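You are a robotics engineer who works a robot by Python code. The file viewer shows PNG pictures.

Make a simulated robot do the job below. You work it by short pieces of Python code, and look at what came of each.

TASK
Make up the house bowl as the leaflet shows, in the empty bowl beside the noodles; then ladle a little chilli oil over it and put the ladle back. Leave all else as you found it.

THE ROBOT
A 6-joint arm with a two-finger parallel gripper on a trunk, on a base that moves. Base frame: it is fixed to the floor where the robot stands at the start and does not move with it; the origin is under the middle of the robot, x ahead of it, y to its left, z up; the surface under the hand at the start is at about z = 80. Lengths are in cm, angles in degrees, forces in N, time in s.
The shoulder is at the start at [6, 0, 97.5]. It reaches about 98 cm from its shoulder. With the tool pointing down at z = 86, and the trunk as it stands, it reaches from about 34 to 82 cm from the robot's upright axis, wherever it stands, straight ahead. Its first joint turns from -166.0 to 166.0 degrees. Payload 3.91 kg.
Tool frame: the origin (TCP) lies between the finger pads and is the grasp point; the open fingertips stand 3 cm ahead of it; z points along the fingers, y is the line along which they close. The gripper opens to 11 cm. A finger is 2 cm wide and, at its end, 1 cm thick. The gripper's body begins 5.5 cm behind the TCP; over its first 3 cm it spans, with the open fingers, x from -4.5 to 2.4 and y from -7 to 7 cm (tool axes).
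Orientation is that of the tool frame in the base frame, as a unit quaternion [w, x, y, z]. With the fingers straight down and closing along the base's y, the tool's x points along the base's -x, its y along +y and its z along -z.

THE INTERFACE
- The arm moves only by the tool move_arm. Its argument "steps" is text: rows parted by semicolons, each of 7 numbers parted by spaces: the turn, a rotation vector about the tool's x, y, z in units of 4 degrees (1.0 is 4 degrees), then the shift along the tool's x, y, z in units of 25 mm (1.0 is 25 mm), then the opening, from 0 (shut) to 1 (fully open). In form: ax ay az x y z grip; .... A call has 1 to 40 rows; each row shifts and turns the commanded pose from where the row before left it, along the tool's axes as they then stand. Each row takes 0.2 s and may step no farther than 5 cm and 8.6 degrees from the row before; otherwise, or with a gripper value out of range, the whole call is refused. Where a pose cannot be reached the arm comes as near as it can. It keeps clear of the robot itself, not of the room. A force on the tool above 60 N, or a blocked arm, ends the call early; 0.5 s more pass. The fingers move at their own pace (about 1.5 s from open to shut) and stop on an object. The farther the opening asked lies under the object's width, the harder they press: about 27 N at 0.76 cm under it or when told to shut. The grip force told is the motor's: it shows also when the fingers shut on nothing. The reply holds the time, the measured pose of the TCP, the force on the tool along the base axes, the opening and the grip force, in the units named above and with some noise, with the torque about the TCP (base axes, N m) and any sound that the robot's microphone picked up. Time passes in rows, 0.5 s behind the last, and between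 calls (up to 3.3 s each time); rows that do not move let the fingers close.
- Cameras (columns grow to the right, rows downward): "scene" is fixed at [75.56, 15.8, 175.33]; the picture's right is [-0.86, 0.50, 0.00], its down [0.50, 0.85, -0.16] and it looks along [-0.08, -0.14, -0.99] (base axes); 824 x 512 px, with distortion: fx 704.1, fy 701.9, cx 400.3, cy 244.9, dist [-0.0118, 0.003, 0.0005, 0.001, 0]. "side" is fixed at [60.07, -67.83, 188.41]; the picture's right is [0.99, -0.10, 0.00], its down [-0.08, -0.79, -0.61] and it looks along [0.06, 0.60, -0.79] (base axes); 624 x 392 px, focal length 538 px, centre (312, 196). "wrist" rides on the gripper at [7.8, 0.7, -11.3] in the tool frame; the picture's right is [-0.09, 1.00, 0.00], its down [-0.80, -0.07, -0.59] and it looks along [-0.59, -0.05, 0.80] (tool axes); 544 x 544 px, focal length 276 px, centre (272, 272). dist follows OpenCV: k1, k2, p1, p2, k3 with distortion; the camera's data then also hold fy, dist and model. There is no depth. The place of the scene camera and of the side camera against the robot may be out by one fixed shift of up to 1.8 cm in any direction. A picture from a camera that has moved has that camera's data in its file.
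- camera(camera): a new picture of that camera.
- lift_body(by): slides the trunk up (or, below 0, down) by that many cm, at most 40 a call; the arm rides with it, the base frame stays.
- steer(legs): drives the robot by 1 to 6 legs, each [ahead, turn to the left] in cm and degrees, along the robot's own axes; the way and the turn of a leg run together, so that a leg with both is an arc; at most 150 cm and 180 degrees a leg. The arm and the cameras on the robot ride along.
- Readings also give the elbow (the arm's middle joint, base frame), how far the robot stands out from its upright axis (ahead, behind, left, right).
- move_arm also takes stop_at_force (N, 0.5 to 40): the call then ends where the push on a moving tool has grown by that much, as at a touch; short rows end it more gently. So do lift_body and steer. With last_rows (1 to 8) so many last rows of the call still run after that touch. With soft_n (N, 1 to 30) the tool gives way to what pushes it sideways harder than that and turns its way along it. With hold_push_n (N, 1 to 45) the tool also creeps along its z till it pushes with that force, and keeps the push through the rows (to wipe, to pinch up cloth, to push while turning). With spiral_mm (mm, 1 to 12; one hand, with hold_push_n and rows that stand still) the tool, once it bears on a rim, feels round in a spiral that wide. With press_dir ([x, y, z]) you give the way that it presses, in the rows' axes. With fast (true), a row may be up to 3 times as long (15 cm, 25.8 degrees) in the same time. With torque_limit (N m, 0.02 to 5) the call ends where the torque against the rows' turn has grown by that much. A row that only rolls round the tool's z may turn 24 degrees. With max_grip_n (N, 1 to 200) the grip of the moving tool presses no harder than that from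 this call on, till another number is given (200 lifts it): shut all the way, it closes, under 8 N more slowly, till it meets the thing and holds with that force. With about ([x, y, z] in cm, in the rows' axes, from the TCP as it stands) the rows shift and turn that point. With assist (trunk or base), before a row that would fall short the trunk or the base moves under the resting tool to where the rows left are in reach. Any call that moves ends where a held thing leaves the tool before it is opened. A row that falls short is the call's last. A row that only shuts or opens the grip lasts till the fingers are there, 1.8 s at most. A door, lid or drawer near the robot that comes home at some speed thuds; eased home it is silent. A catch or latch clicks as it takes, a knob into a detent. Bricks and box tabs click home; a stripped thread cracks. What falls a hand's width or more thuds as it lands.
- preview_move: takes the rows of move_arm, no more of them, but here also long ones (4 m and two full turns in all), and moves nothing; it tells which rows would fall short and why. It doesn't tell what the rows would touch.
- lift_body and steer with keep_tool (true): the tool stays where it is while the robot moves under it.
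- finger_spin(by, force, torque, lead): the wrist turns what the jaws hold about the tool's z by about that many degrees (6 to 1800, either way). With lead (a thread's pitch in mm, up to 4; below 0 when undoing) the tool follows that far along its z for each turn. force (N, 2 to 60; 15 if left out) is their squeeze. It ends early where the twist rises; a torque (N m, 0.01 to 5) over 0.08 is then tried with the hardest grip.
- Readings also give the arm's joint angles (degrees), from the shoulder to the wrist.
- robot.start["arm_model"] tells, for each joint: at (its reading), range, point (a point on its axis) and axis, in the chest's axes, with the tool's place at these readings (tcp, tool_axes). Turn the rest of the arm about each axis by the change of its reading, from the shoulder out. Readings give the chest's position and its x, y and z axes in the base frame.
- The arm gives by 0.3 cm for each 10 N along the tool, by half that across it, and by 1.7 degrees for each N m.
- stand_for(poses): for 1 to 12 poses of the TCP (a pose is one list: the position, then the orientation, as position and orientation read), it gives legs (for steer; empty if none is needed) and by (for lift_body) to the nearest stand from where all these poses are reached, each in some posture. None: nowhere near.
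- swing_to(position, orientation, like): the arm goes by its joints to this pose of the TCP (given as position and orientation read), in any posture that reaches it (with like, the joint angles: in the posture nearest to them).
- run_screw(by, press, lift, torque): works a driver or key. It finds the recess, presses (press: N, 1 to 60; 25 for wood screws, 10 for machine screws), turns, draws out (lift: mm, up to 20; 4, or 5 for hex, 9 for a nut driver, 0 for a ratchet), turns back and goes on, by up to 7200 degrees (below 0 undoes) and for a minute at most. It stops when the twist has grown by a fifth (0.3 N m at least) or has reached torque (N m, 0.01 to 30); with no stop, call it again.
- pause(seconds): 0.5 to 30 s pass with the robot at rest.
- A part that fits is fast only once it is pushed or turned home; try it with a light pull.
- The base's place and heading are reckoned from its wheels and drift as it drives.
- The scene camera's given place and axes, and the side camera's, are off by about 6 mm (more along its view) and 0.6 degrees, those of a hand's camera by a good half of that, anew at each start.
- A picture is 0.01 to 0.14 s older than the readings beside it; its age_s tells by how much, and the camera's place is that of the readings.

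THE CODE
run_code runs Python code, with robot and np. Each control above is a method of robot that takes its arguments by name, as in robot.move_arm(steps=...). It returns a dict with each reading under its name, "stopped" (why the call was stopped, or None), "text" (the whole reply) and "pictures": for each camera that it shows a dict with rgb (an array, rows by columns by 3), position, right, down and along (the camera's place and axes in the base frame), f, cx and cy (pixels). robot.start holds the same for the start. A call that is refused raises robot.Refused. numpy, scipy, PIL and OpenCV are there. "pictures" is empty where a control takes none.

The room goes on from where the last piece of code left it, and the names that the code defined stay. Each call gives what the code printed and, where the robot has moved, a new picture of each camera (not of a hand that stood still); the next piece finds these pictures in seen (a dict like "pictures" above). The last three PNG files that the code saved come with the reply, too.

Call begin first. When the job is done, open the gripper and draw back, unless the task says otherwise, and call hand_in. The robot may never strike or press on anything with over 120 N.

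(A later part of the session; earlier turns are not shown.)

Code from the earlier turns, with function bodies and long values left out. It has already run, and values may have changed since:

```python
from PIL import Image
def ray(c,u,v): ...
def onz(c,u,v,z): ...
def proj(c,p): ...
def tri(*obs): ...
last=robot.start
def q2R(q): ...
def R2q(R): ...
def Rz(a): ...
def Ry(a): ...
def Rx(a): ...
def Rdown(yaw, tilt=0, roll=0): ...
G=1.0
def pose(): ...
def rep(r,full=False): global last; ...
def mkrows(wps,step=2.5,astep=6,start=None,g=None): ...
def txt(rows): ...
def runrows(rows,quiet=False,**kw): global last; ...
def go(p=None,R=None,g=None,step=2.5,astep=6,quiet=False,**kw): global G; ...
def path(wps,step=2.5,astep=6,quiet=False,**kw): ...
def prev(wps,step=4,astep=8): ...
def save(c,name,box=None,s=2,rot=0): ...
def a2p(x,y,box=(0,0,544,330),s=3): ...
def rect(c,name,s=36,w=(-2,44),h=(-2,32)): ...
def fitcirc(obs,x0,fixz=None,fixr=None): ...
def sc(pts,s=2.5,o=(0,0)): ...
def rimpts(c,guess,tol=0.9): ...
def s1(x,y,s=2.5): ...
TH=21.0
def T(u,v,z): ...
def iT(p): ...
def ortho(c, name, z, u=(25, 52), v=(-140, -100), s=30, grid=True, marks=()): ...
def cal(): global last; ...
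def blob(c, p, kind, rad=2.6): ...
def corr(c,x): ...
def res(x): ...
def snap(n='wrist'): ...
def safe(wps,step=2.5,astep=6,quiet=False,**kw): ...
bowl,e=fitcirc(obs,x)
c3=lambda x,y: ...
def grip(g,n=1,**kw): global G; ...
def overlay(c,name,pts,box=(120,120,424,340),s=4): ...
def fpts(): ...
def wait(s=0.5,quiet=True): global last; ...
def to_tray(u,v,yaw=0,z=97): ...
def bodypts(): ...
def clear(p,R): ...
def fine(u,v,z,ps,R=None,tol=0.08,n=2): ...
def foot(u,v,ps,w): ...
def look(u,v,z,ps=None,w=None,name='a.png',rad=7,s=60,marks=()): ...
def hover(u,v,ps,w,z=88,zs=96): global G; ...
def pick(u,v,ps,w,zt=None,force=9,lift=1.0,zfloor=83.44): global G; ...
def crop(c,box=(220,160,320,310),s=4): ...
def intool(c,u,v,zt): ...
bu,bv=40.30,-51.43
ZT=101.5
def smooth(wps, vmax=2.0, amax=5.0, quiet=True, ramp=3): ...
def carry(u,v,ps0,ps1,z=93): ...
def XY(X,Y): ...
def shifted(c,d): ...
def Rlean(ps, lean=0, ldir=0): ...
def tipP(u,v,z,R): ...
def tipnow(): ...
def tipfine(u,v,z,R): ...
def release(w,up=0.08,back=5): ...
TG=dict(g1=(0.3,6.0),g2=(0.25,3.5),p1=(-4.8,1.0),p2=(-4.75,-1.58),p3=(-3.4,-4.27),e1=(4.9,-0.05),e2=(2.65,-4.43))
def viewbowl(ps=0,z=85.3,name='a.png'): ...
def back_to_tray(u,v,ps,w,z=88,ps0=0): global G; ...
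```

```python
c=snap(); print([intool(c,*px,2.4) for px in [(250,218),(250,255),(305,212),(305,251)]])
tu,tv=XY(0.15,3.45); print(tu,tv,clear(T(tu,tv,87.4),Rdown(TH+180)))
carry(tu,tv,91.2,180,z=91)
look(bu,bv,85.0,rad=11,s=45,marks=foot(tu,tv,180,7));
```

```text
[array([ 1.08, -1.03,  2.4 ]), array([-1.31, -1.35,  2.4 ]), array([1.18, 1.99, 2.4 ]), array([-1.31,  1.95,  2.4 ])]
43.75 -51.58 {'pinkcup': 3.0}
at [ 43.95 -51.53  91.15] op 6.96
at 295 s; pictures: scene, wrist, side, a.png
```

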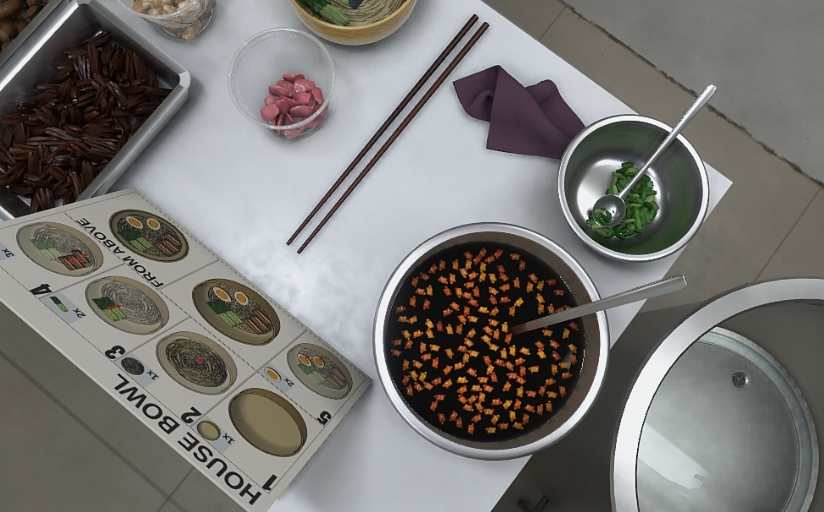

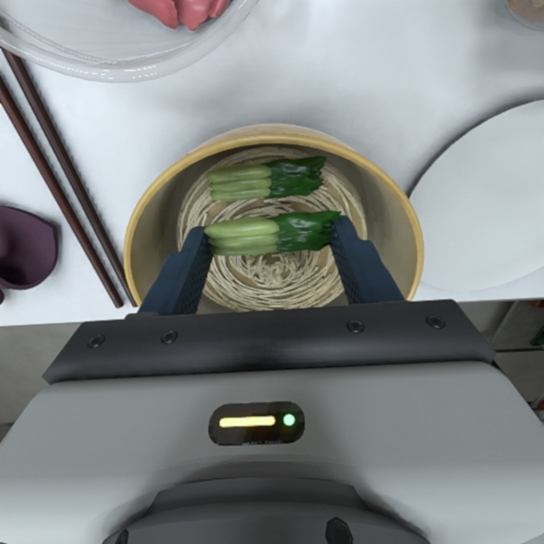

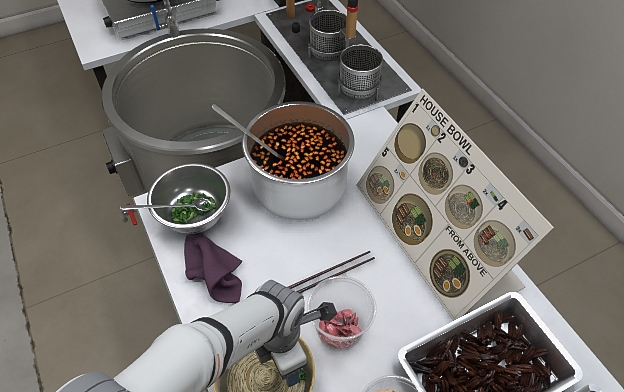

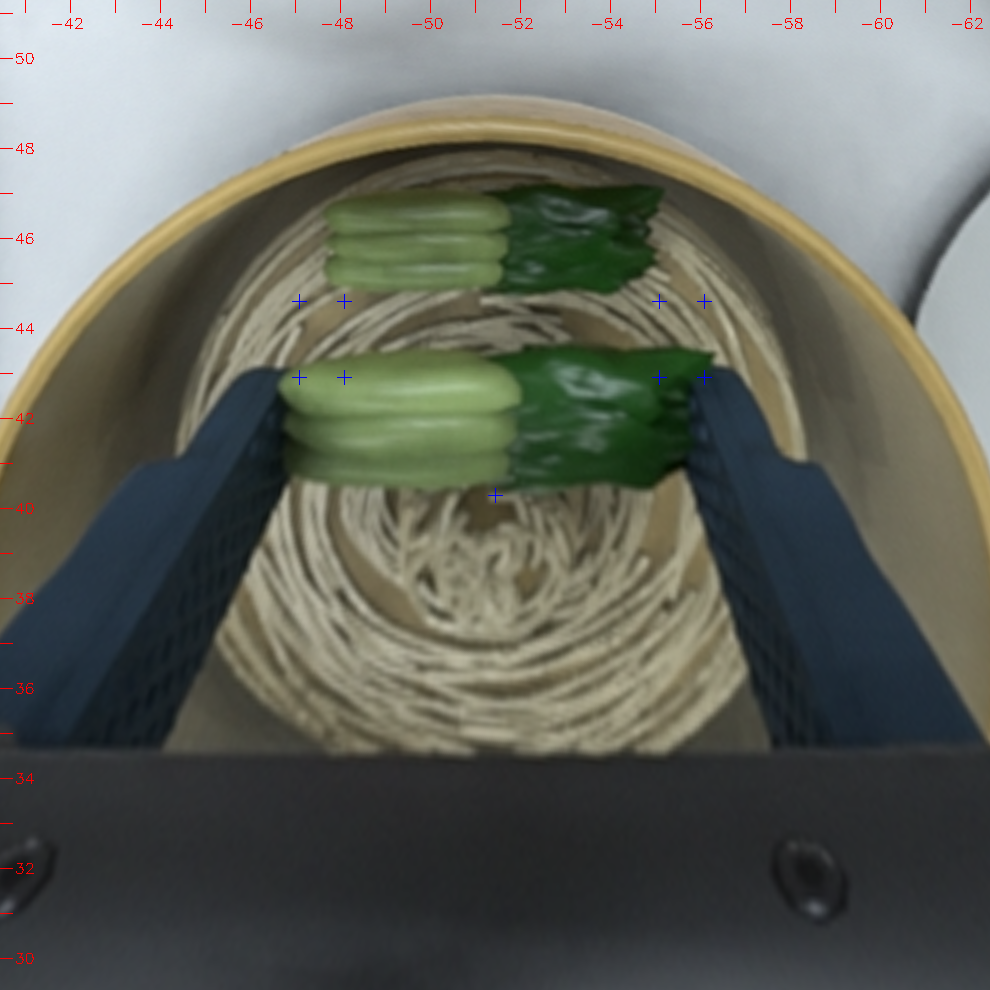

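```python
def lower(u,v,R,z1=87,z2=84.1,F=2.0):
    smooth([(tipP(u,v,z1,R),R)],0.7,2); tipfine(u,v,z1,R)
    r=safe([(tipP(u,v,z2,R),R)],step=0.2,stop_at_force=F,quiet=True); wait(1); print('tip',tipnow(),last['mean force'],'op',last['opening']); return r
lower(43.66,-51.48,Rlean(180))
save(snap(),'b.png',(150,130,400,320),4)
```

```text
at [ 43.64 -51.48  89.95] op 6.96
tip [ 43.64 -51.47  86.95]
t 299.1 p [59.12, -32.66, 88.95] z [-0.  0. -1.] y [ 0.35 -0.94 -0.  ] F [0.7, -0.4, 0.0] T [0.06, 0.02, 0.03] op 6.96 ff 7.3 J [-36.5, 41.8, 0.0, 97.6, 0.1, 40.6, -146.2] stop stopped in row 8: the force on the tool changed by as much as was asked; the commanded pose now lies on the row's line, as far along as the tool got
   | joints allow a turn about the tool's z of: [310.0, -20.0]
   | stopped in row 8: the force on the tool changed by as much as was asked; the commanded pose now lies on the row's line, as far along as the tool got
tip [ 43.48 -51.68  85.95] [0.01, -0.2, 0.92] op 6.96
at 300 s; pictures: scene, wrist, side, b.png
```

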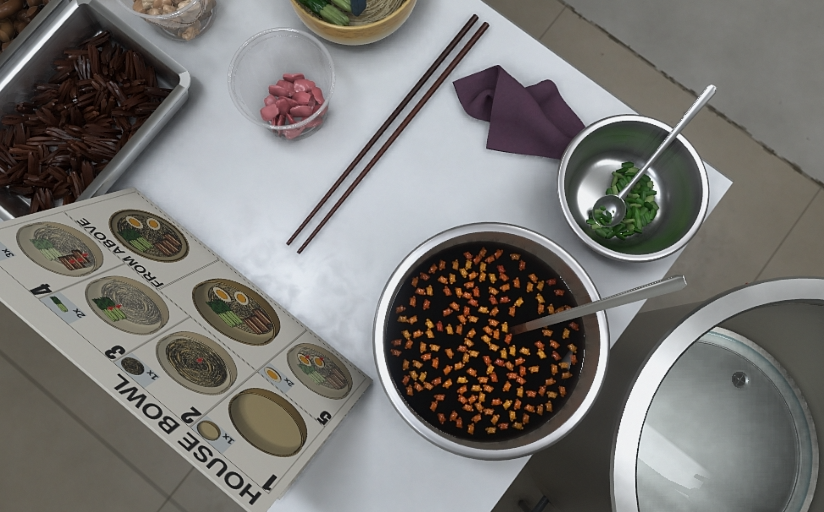

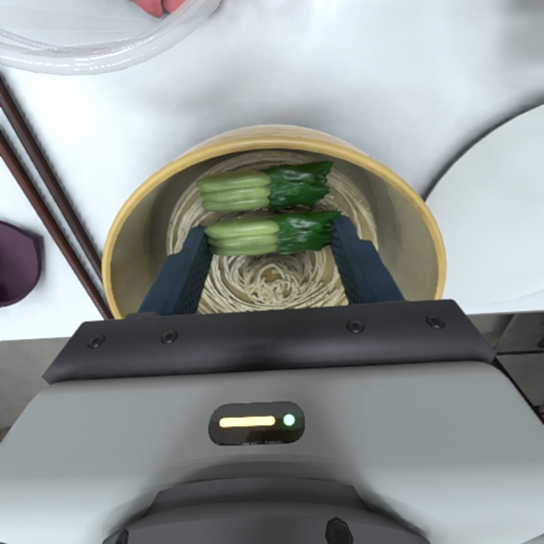

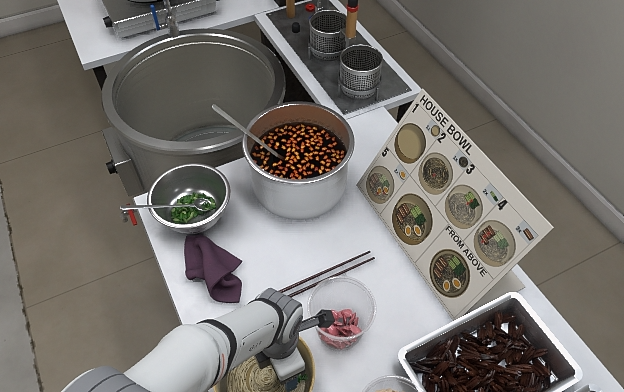

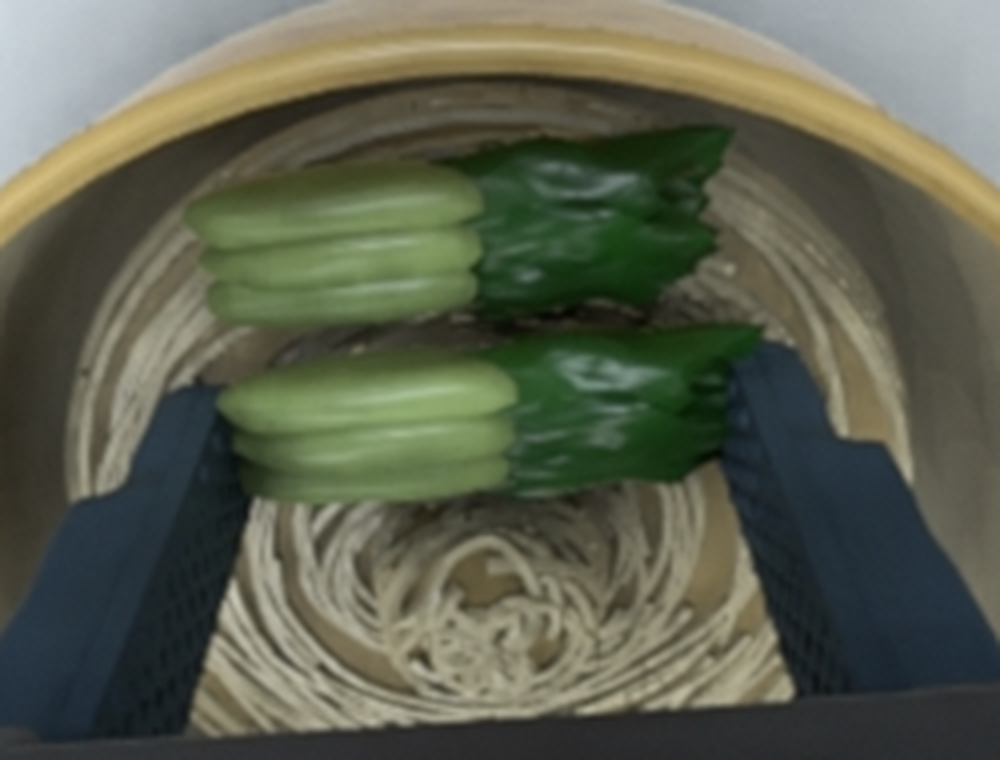

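```python
R=Rlean(180)
p,_=pose(); go(p+[0,0,0.7],R,step=0.3,quiet=True)
tipfine(43.85,-51.45,86.9,R)
safe([(tipP(43.85,-51.45,86.3,R),R)],step=0.2,stop_at_force=2,quiet=True); wait(); print(tipnow())
safe([(tipP(43.83,-51.45,84.1,R),R)],step=0.2,stop_at_force=2,quiet=True); wait(1); print(tipnow(),last['mean force'])
save(snap(),'b.png',(150,130,400,320),4)
```

```text
at [ 43.84 -51.5   89.87] op 6.96
tip [ 43.83 -51.52  86.87]
[ 43.92 -51.47  86.19]
t 306.0 p [59.56, -32.38, 88.89] z [-0.  0. -1.] y [ 0.36 -0.93 -0.  ] F [0.1, 0.0, 1.2] T [0.02, 0.0, 0.03] op 6.96 ff 7.2 J [-36.4, 42.2, 0.0, 96.9, 0.5, 40.7, -146.9] stop stopped in row 5: the force on the tool changed by as much as was asked; the commanded pose now lies on the row's line, as far along as the tool got
   | joints allow a turn about the tool's z of: [320.0, -20.0]
   | stopped in row 5: the force on the tool changed by as much as was asked; the commanded pose now lies on the row's line, as far along as the tool got
[ 43.86 -51.35  85.9 ] [0.23, -0.13, 0.51]
at 307 s; pictures: scene, wrist, side, b.png
```

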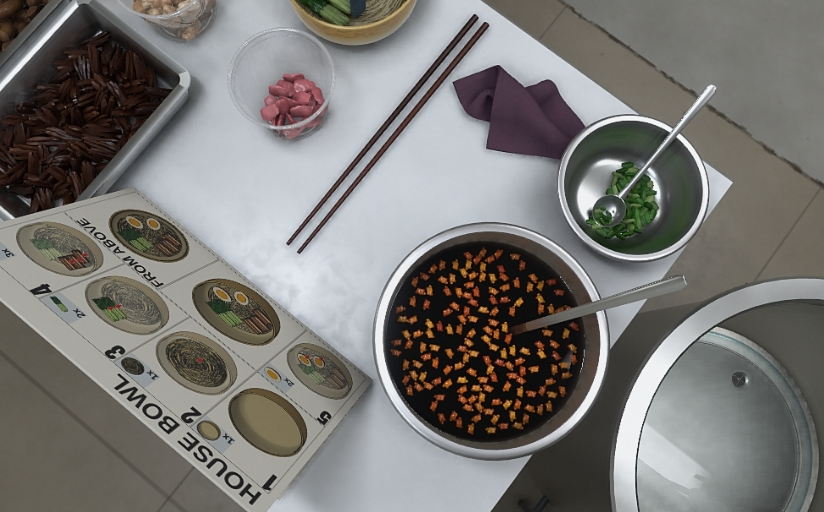

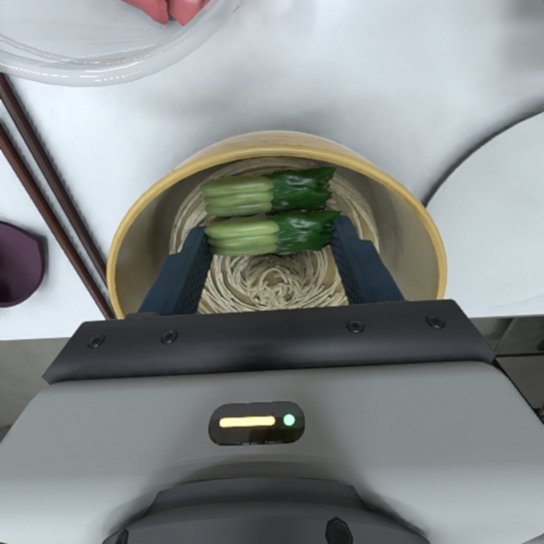

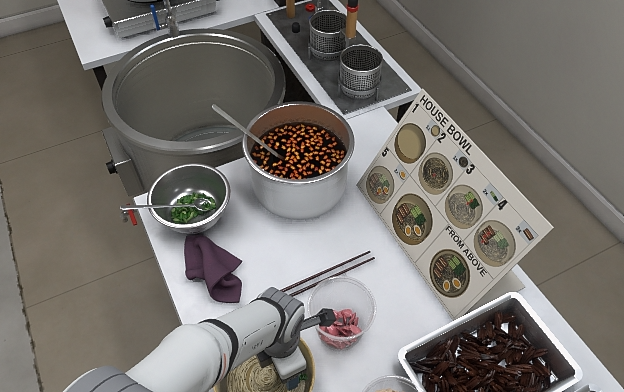

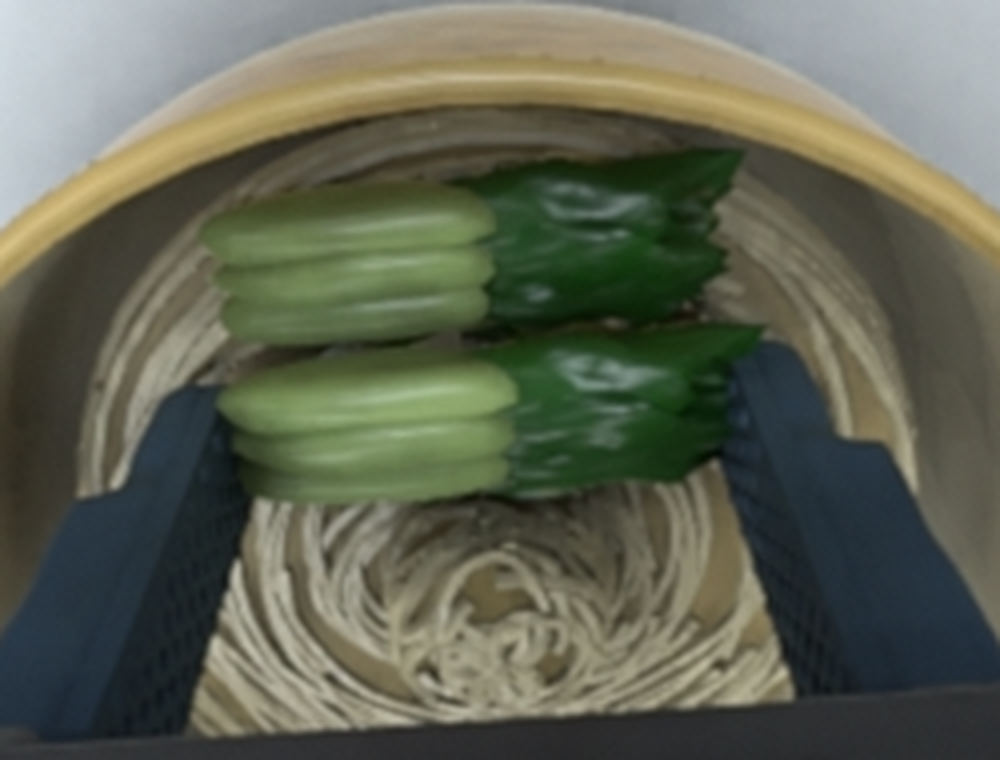

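```python
def ft(n=12):
    F=[];M=[]
    for i in range(n):
        r=wait(0.5); F.append(r['mean force']); M.append(r['torque'])
    return iT(np.mean(F,0)),iT(np.mean(M,0))
c=snap()
print('first green inner edge',iT(onz(c,250,215.5,85.4)),'outer',iT(onz(c,250,175.5,84.8)))
runrows([[0,0,0,0,0,0.1/2.5,0]],quiet=True); F1,M1=ft(); print(tipnow(),F1,M1*100)
runrows([[0,0,0,0,0,-0.8/2.5,0]],quiet=True); F0,M0=ft(); print(tipnow(),F0,M0*100)
F=F1-F0;M=(M1-M0)*100
print('contact offset u,v ~',(-M[1]-3*F[0])/F[2],(M[0]-3*F[1])/F[2])
save(snap(),'b.png',(150,130,400,320),4)
```

```text
first green inner edge [ 44.74 -50.29  85.4 ] outer [ 46.86 -50.53  84.8 ]
[ 43.88 -51.34  85.88] [-0.09  0.09  2.59] [ 5.78 -4.    0.42]
[ 43.76 -51.4   86.54] [-0.04 -0.08 -0.07] [-0.62  0.24  0.17]
contact offset u,v ~ 1.6583850284579447 2.2092744047762216
at 320 s; pictures: scene, wrist, side, b.png
```

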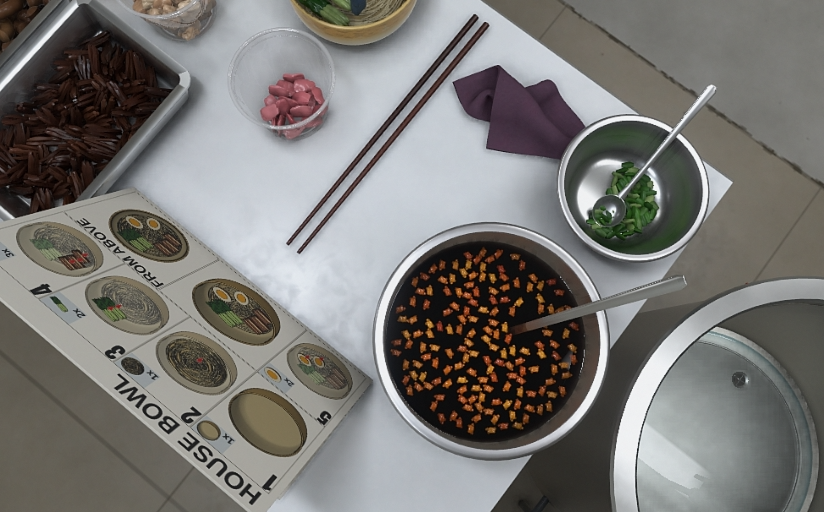

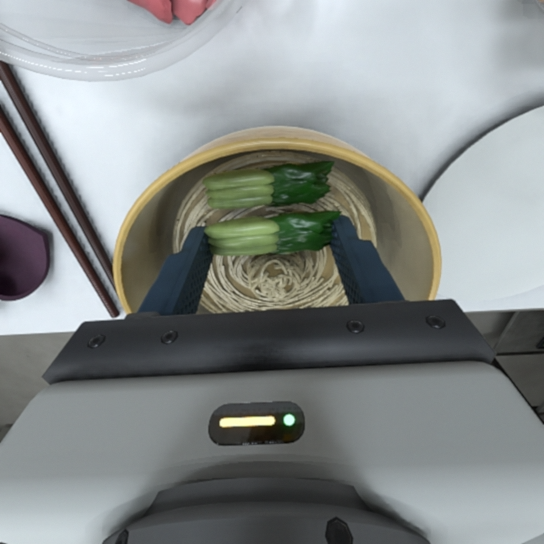

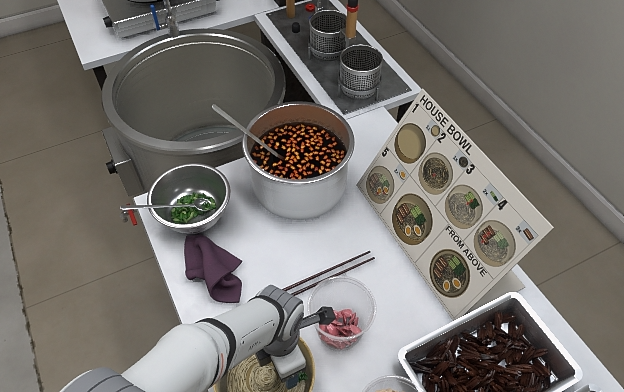

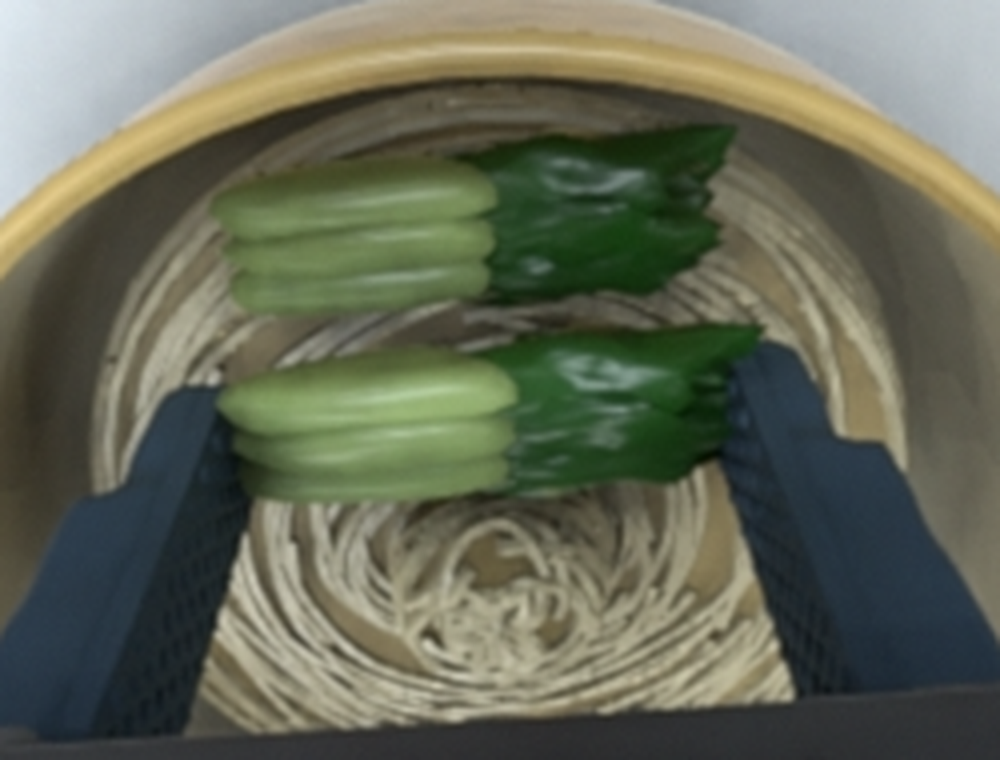

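```python
def creep(u,v,R,z2,F=1.6,dz=0.3,gain=0.7):
    # stepwise descent with sideways correction
    while True:
        t=tipnow()
        if t[2]<z2+0.05: print('reached',t); return False
        d=T(gain*(u-t[0]),gain*(v-t[1]),-min(dz,t[2]-z2))
        p,Rm=pose()
        r=robot.move_arm(steps=txt([[0,0,0]+list(Rm.T@d/2.5/2)+[G]]*2),stop_at_force=max(F,2.0))
        wait(0.5); f=iT(last['mean force']); print(tipnow(),f,bool(r['stopped']))
        if (r['stopped'] and f[2]>0.3) or f[2]>F: return True
creep(43.64,-51.5,R,84.2)
save(snap(),'b.png',(150,130,400,320),4)
```

```text
[ 43.8  -51.54  86.21] [-0.05 -0.21 -0.17] False
[ 43.62 -51.53  85.9 ] [-0.26  0.2   0.  ] False
[ 43.74 -51.55  85.83] [-0.41 -0.27  1.15] True
at 325 s; pictures: scene, wrist, side, b.png
```

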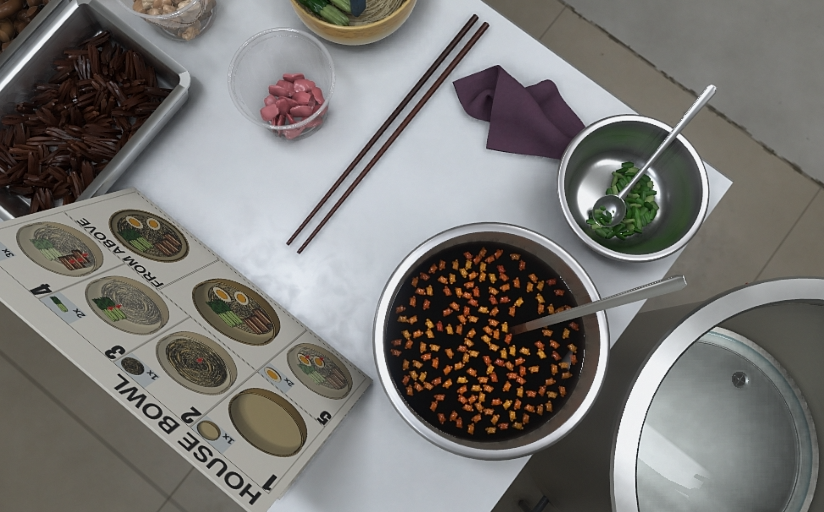

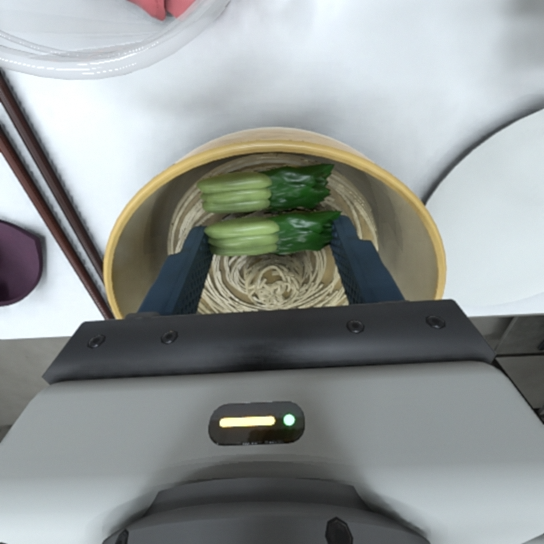

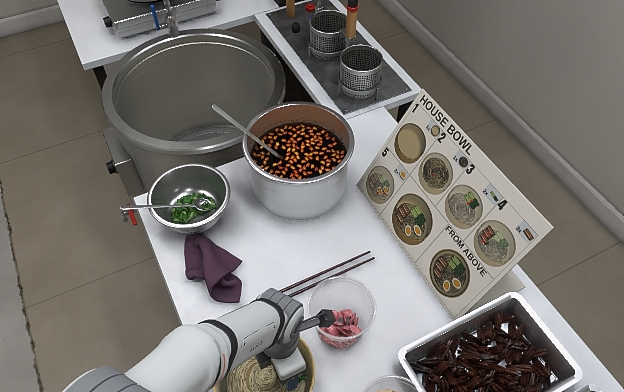

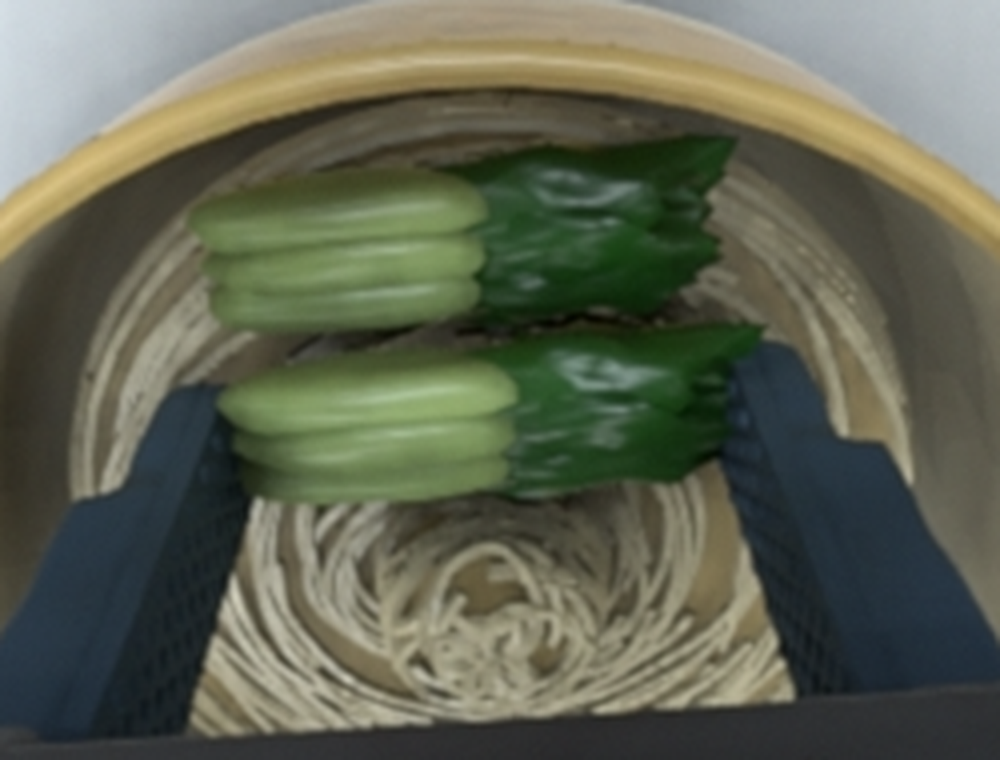

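```python
c=snap(); t=tipnow()
print('first',iT(onz(c,262,195,85.7)),'held',iT(onz(c,270,239.5,t[2]+1.2)),'knob',iT(onz(c,273,285,86.6)))
p,_=pose(); go(p+[0,0,0.4],R,step=0.3,quiet=True); wait()
p,_=pose(); go(p+T(-0.45,0,0),R,step=0.2,quiet=True); wait(); print(tipnow())
creep(43.25,-51.5,R,84.2,gain=0.4)
save(snap(),'b.png',(150,130,400,320),4)
```

```text
first [ 45.82 -51.27  85.7 ] held [ 43.78 -51.54  87.03] knob [ 40.22 -51.42  86.6 ]
[ 43.28 -51.4   86.16]
[ 43.19 -51.51  85.93] [ 0.06 -0.02 -0.3 ] False
[ 43.28 -51.41  85.51] [ 0.49 -0.11  0.21] False
[ 43.25 -51.61  85.26] [ 0.21 -0.02  0.03] False
[ 43.06 -51.53  84.87] [ 0.06 -0.07 -0.27] False
[ 43.35 -51.42  84.6 ] [-0.35  0.2   0.01] False
[ 43.18 -51.49  84.48] [-0.29 -0.3   1.03] True
at 336 s; pictures: scene, wrist, side, b.png
```

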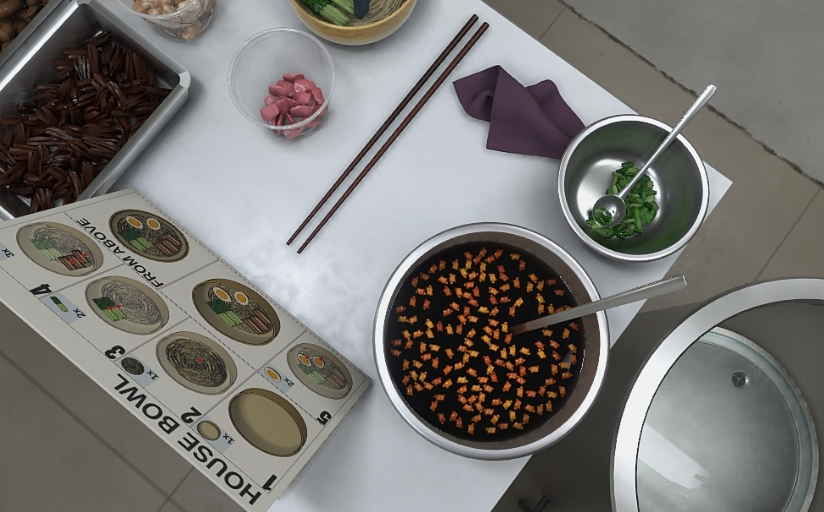

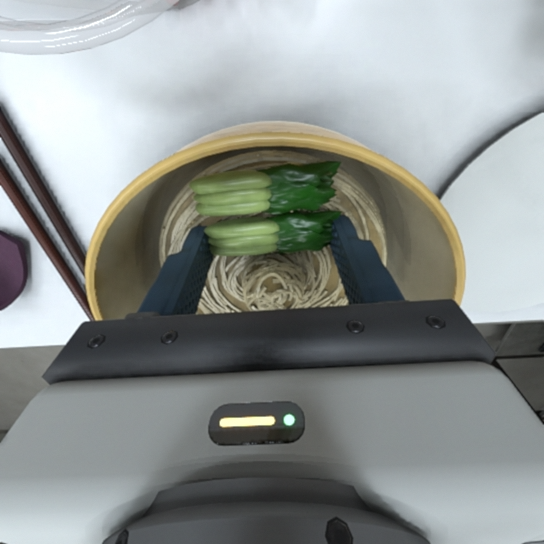

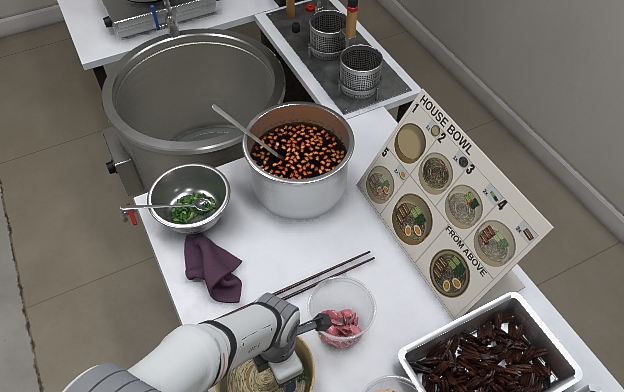

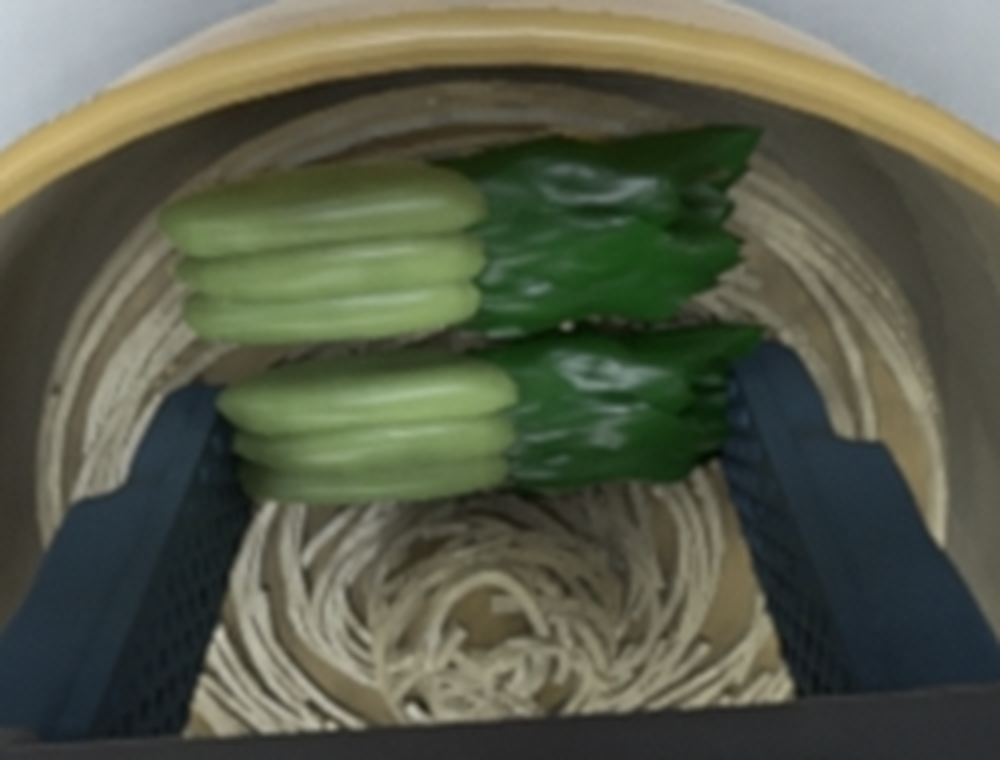

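```python
release(7.8)
viewbowl(60);
```

```text
open 7.73 [0.18, 0.36, -0.22]
bowl [ 40.08 -51.26  88.21]
at 345 s; pictures: scene, wrist, side, a.png
```

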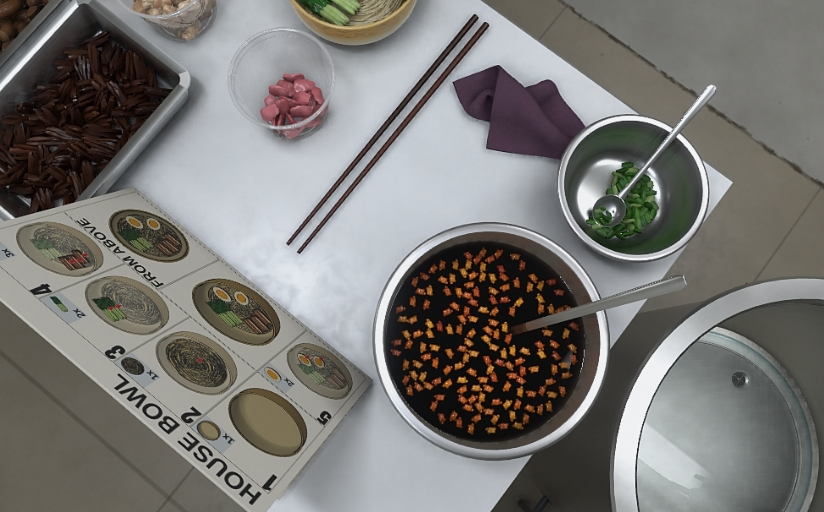

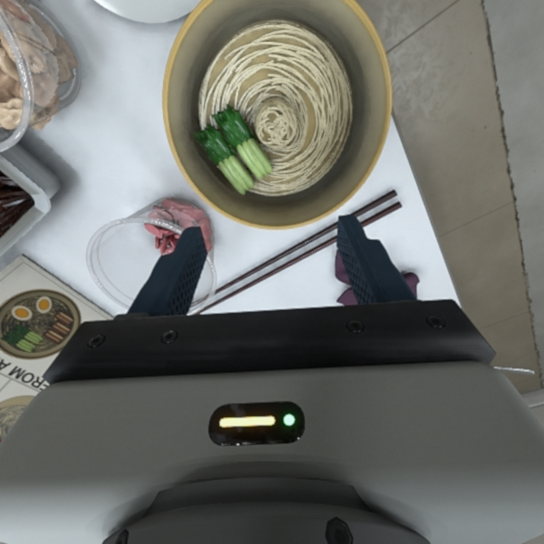

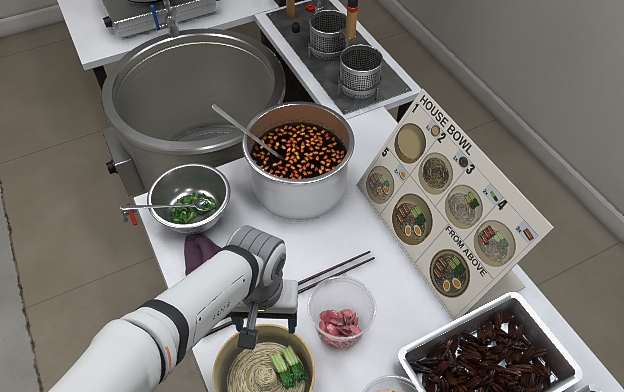

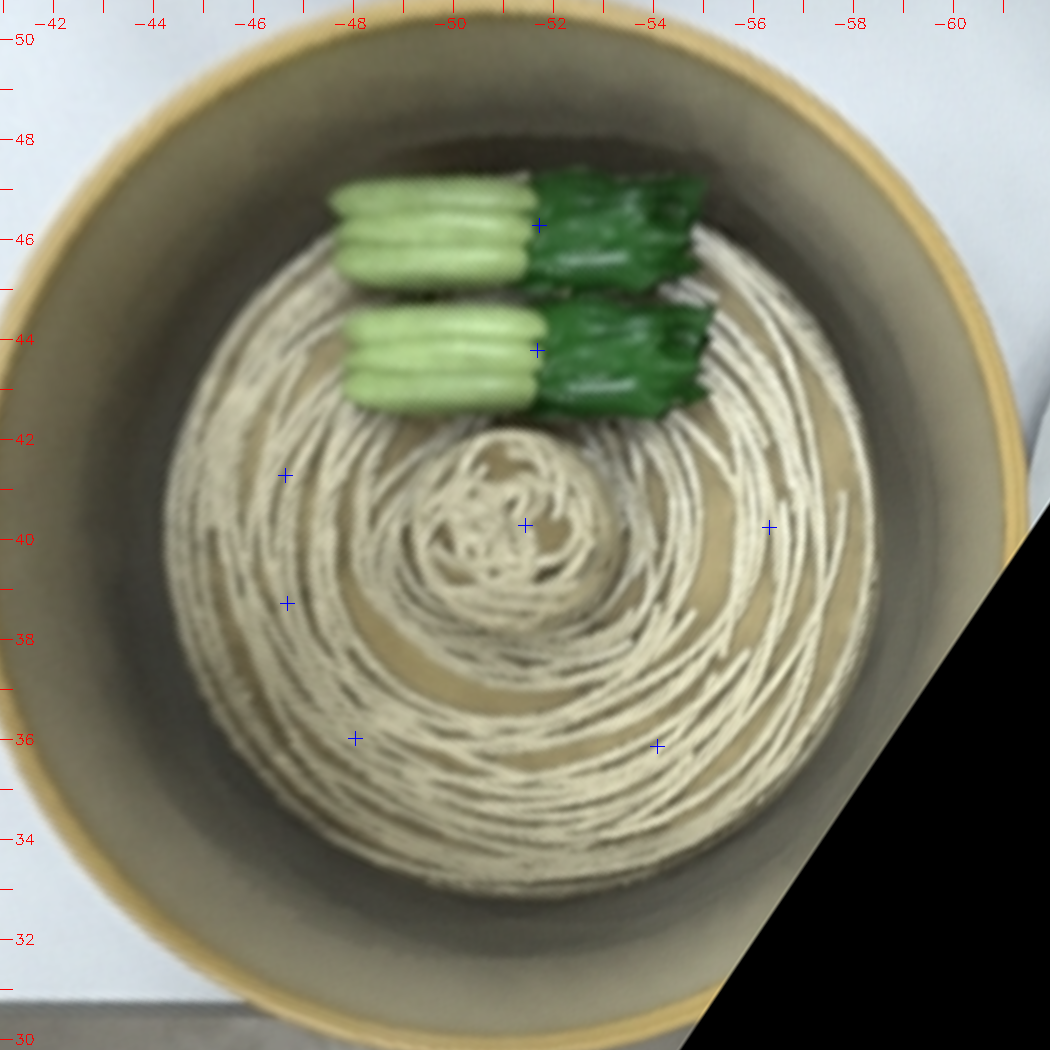

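```python
bu,bv=40.15,-51.35
for ps in (-30,-15,0,15,30): print(ps,clear(T(44.0,-128.9,84.4),Rdown(TH+ps)))
for ps in (-110,-82,-60,-45,45,60,82,98): print(ps,clear(T(43.0,-133.8,84.4),Rdown(TH+ps)))
back_to_tray(44.0,-128.9,0,1.0,z=88,ps0=60)
look(43,-130,81.45,rad=7,marks=foot(44,-128.9,0,1.0));
```

```text
-30 {'nutcup': -1.9, 'basin': 3.3}
-15 {'nutcup': -0.7, 'basin': 3.3}
0 {'nutcup': 0.9}
15 {'nutcup': 1.7}
30 {'nutcup': 1.6, 'basin': 3.7}
-110 {'nutcup': 0.0, 'basin': -0.4}
-82 {'nutcup': 1.2, 'basin': 2.3}
-60 {'nutcup': 2.4, 'basin': 1.6}
-45 {'nutcup': 2.3, 'basin': -0.0}
45 {'basin': -0.2}
60 {'nutcup': 3.6, 'basin': 0.7}
82 {'nutcup': 1.5, 'basin': 1.5}
98 {'nutcup': 1.2, 'basin': 1.8}
{'nutcup': 0.9}
at [  43.93 -128.95   87.88] op 1.07
at 356 s; pictures: scene, wrist, side, a.png
```

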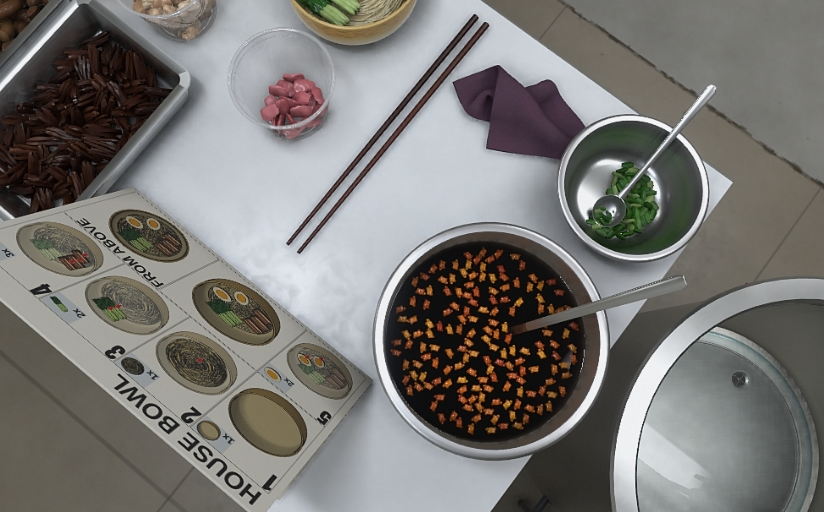

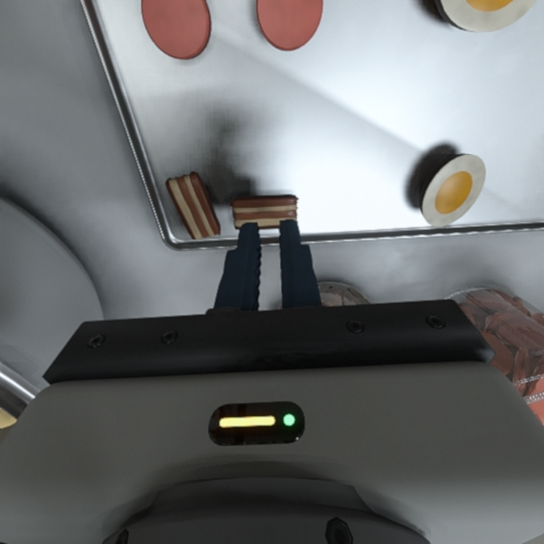

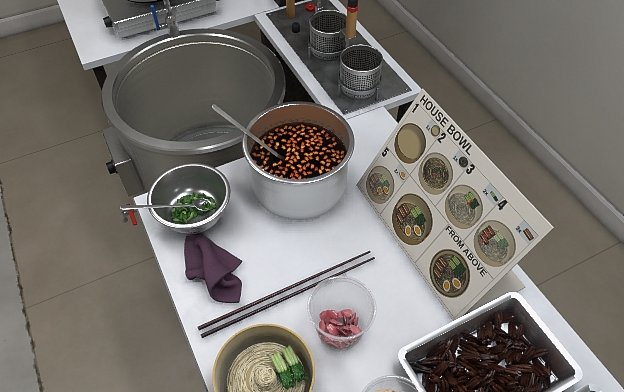

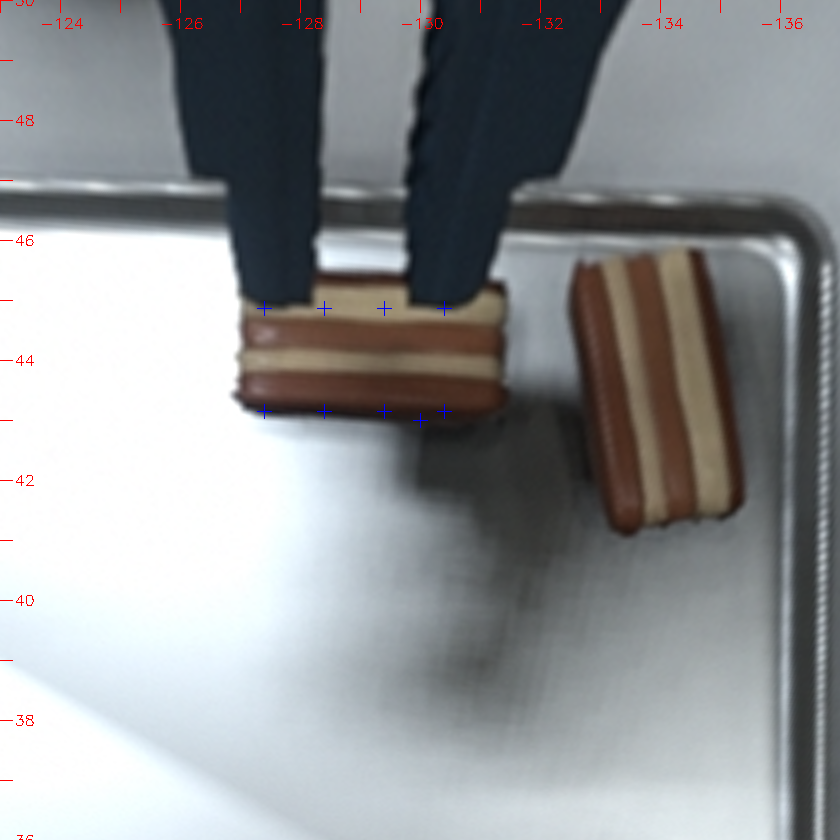

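```python
def drag(u,v,ps,du,dv,F=2.5):
    R=Rdown(TH+ps)
    safe([(T(u,v,85.6),R)],step=0.8,quiet=True); fine(u,v,85.6,ps,n=1)
    r=safe([(T(u,v,83.9),R)],step=0.2,stop_at_force=2,quiet=True); wait(); print('touch',tipnow(),last['mean force'])
    p,Rm=pose(); L=np.hypot(du,dv); n=int(np.ceil(L/0.35)); d=Rm.T@T(du,dv,0)/n/2.5; d[2]=0
    r=runrows([[0,0,0,0,0,0,G]]*2+[[0,0,0]+list(d)+[G]]*n,hold_push_n=F); print(tipnow())
    p,Rm=pose(); go(p+[0,0,1],R,step=0.5,quiet=True); p,Rm=pose(); go(p+[0,0,4],R,step=1.5,quiet=True); wait()
drag(44.1,-129.15,0,-4.5,4.5)
look(41,-128,81.45,rad=8);
```

```text
at [  44.07 -128.87   85.66] op 1.07
t 361.2 p [87.49, -104.9, 84.28] z [ 0. -0. -1.] y [-0.36  0.93 -0.  ] F [-0.5, -0.5, 1.8] T [0.03, 0.01, 0.0] op 1.07 ff 0.1 J [41.5, 57.3, 0.0, 73.4, 0.0, 49.0, -44.4] stop stopped in row 8: the force on the tool changed by as much as was asked; the commanded pose now lies on the row's line, as far along as the tool got
   | joints allow a turn about the tool's z of: [210.0, -120.0]
   | stopped in row 8: the force on the tool changed by as much as was asked; the commanded pose now lies on the row's line, as far along as the tool got
touch [  44.1  -129.29   81.28] [0.14, -0.54, 0.49]
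t 366.2 p [81.48, -102.24, 84.2] z [ 0.01 -0.   -1.  ] y [-0.36  0.93 -0.  ] F [-0.1, 0.0, 1.0] T [-0.02, -0.01, -0.02] op 1.06 ff 0.1 J [41.5, 49.8, 0.0, 90.0, 0.1, 39.9, -44.3] stop None
   | joints allow a turn about the tool's z of: [210.0, -120.0]
[  39.45 -124.66   81.2 ]
at 368 s; pictures: scene, wrist, side, a.png
```

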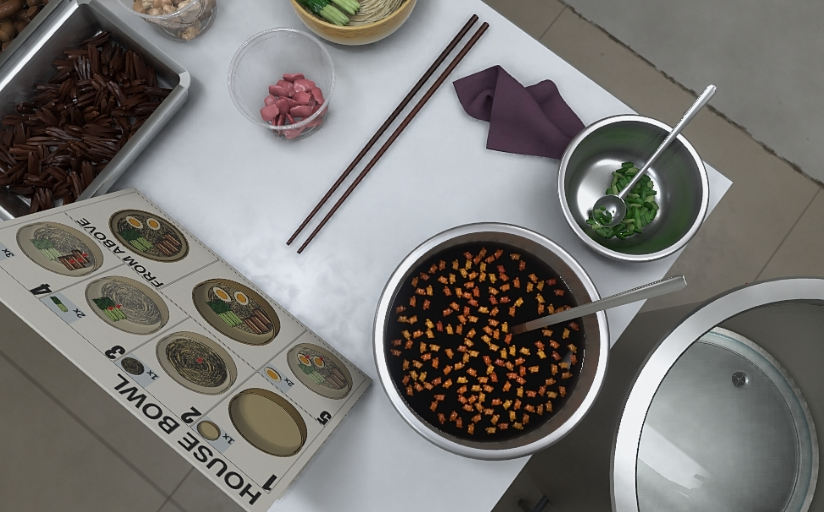

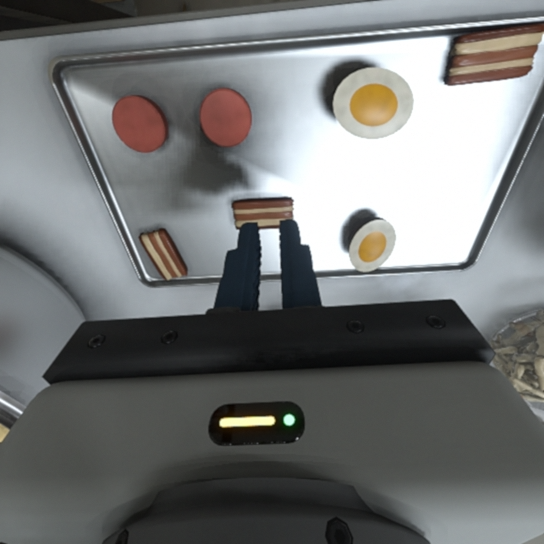

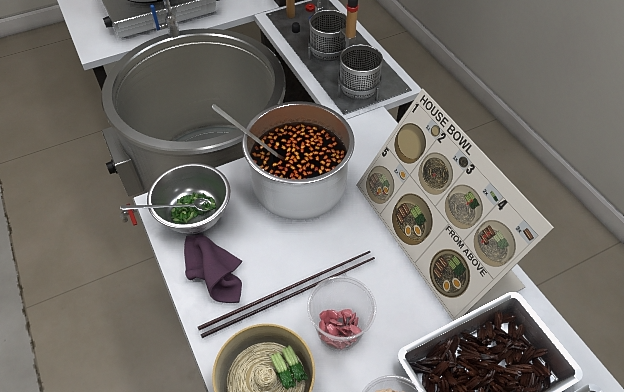

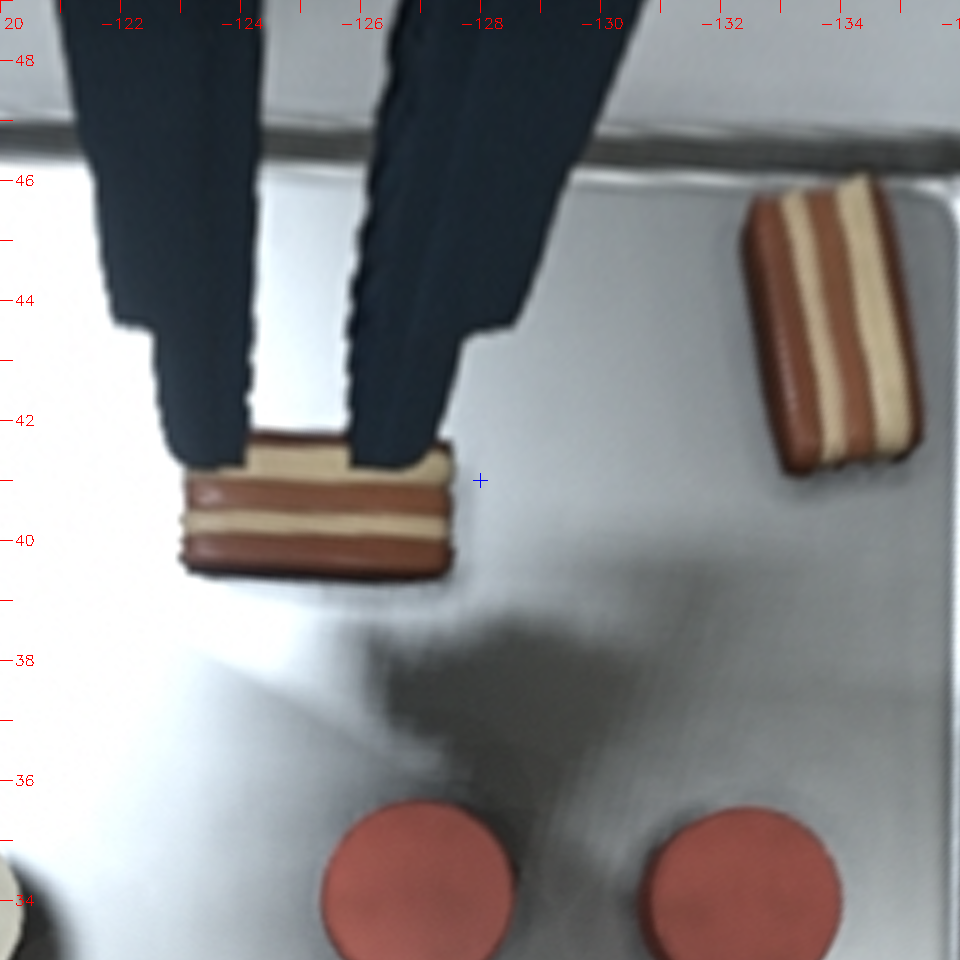

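```python
print(clear(T(40.55,-125.3,83.4),Rdown(TH-92.4)))
hover(40.55,-125.3,-92.4,3.3,zs=97)
look(40.55,-125.3,81.1,-92.4,3.3,rad=5,s=70);
```

```text
{'nutcup': 1.8}
at [  40.62 -125.35   87.91] op 3.29
at 375 s; pictures: scene, wrist, side, a.png
```

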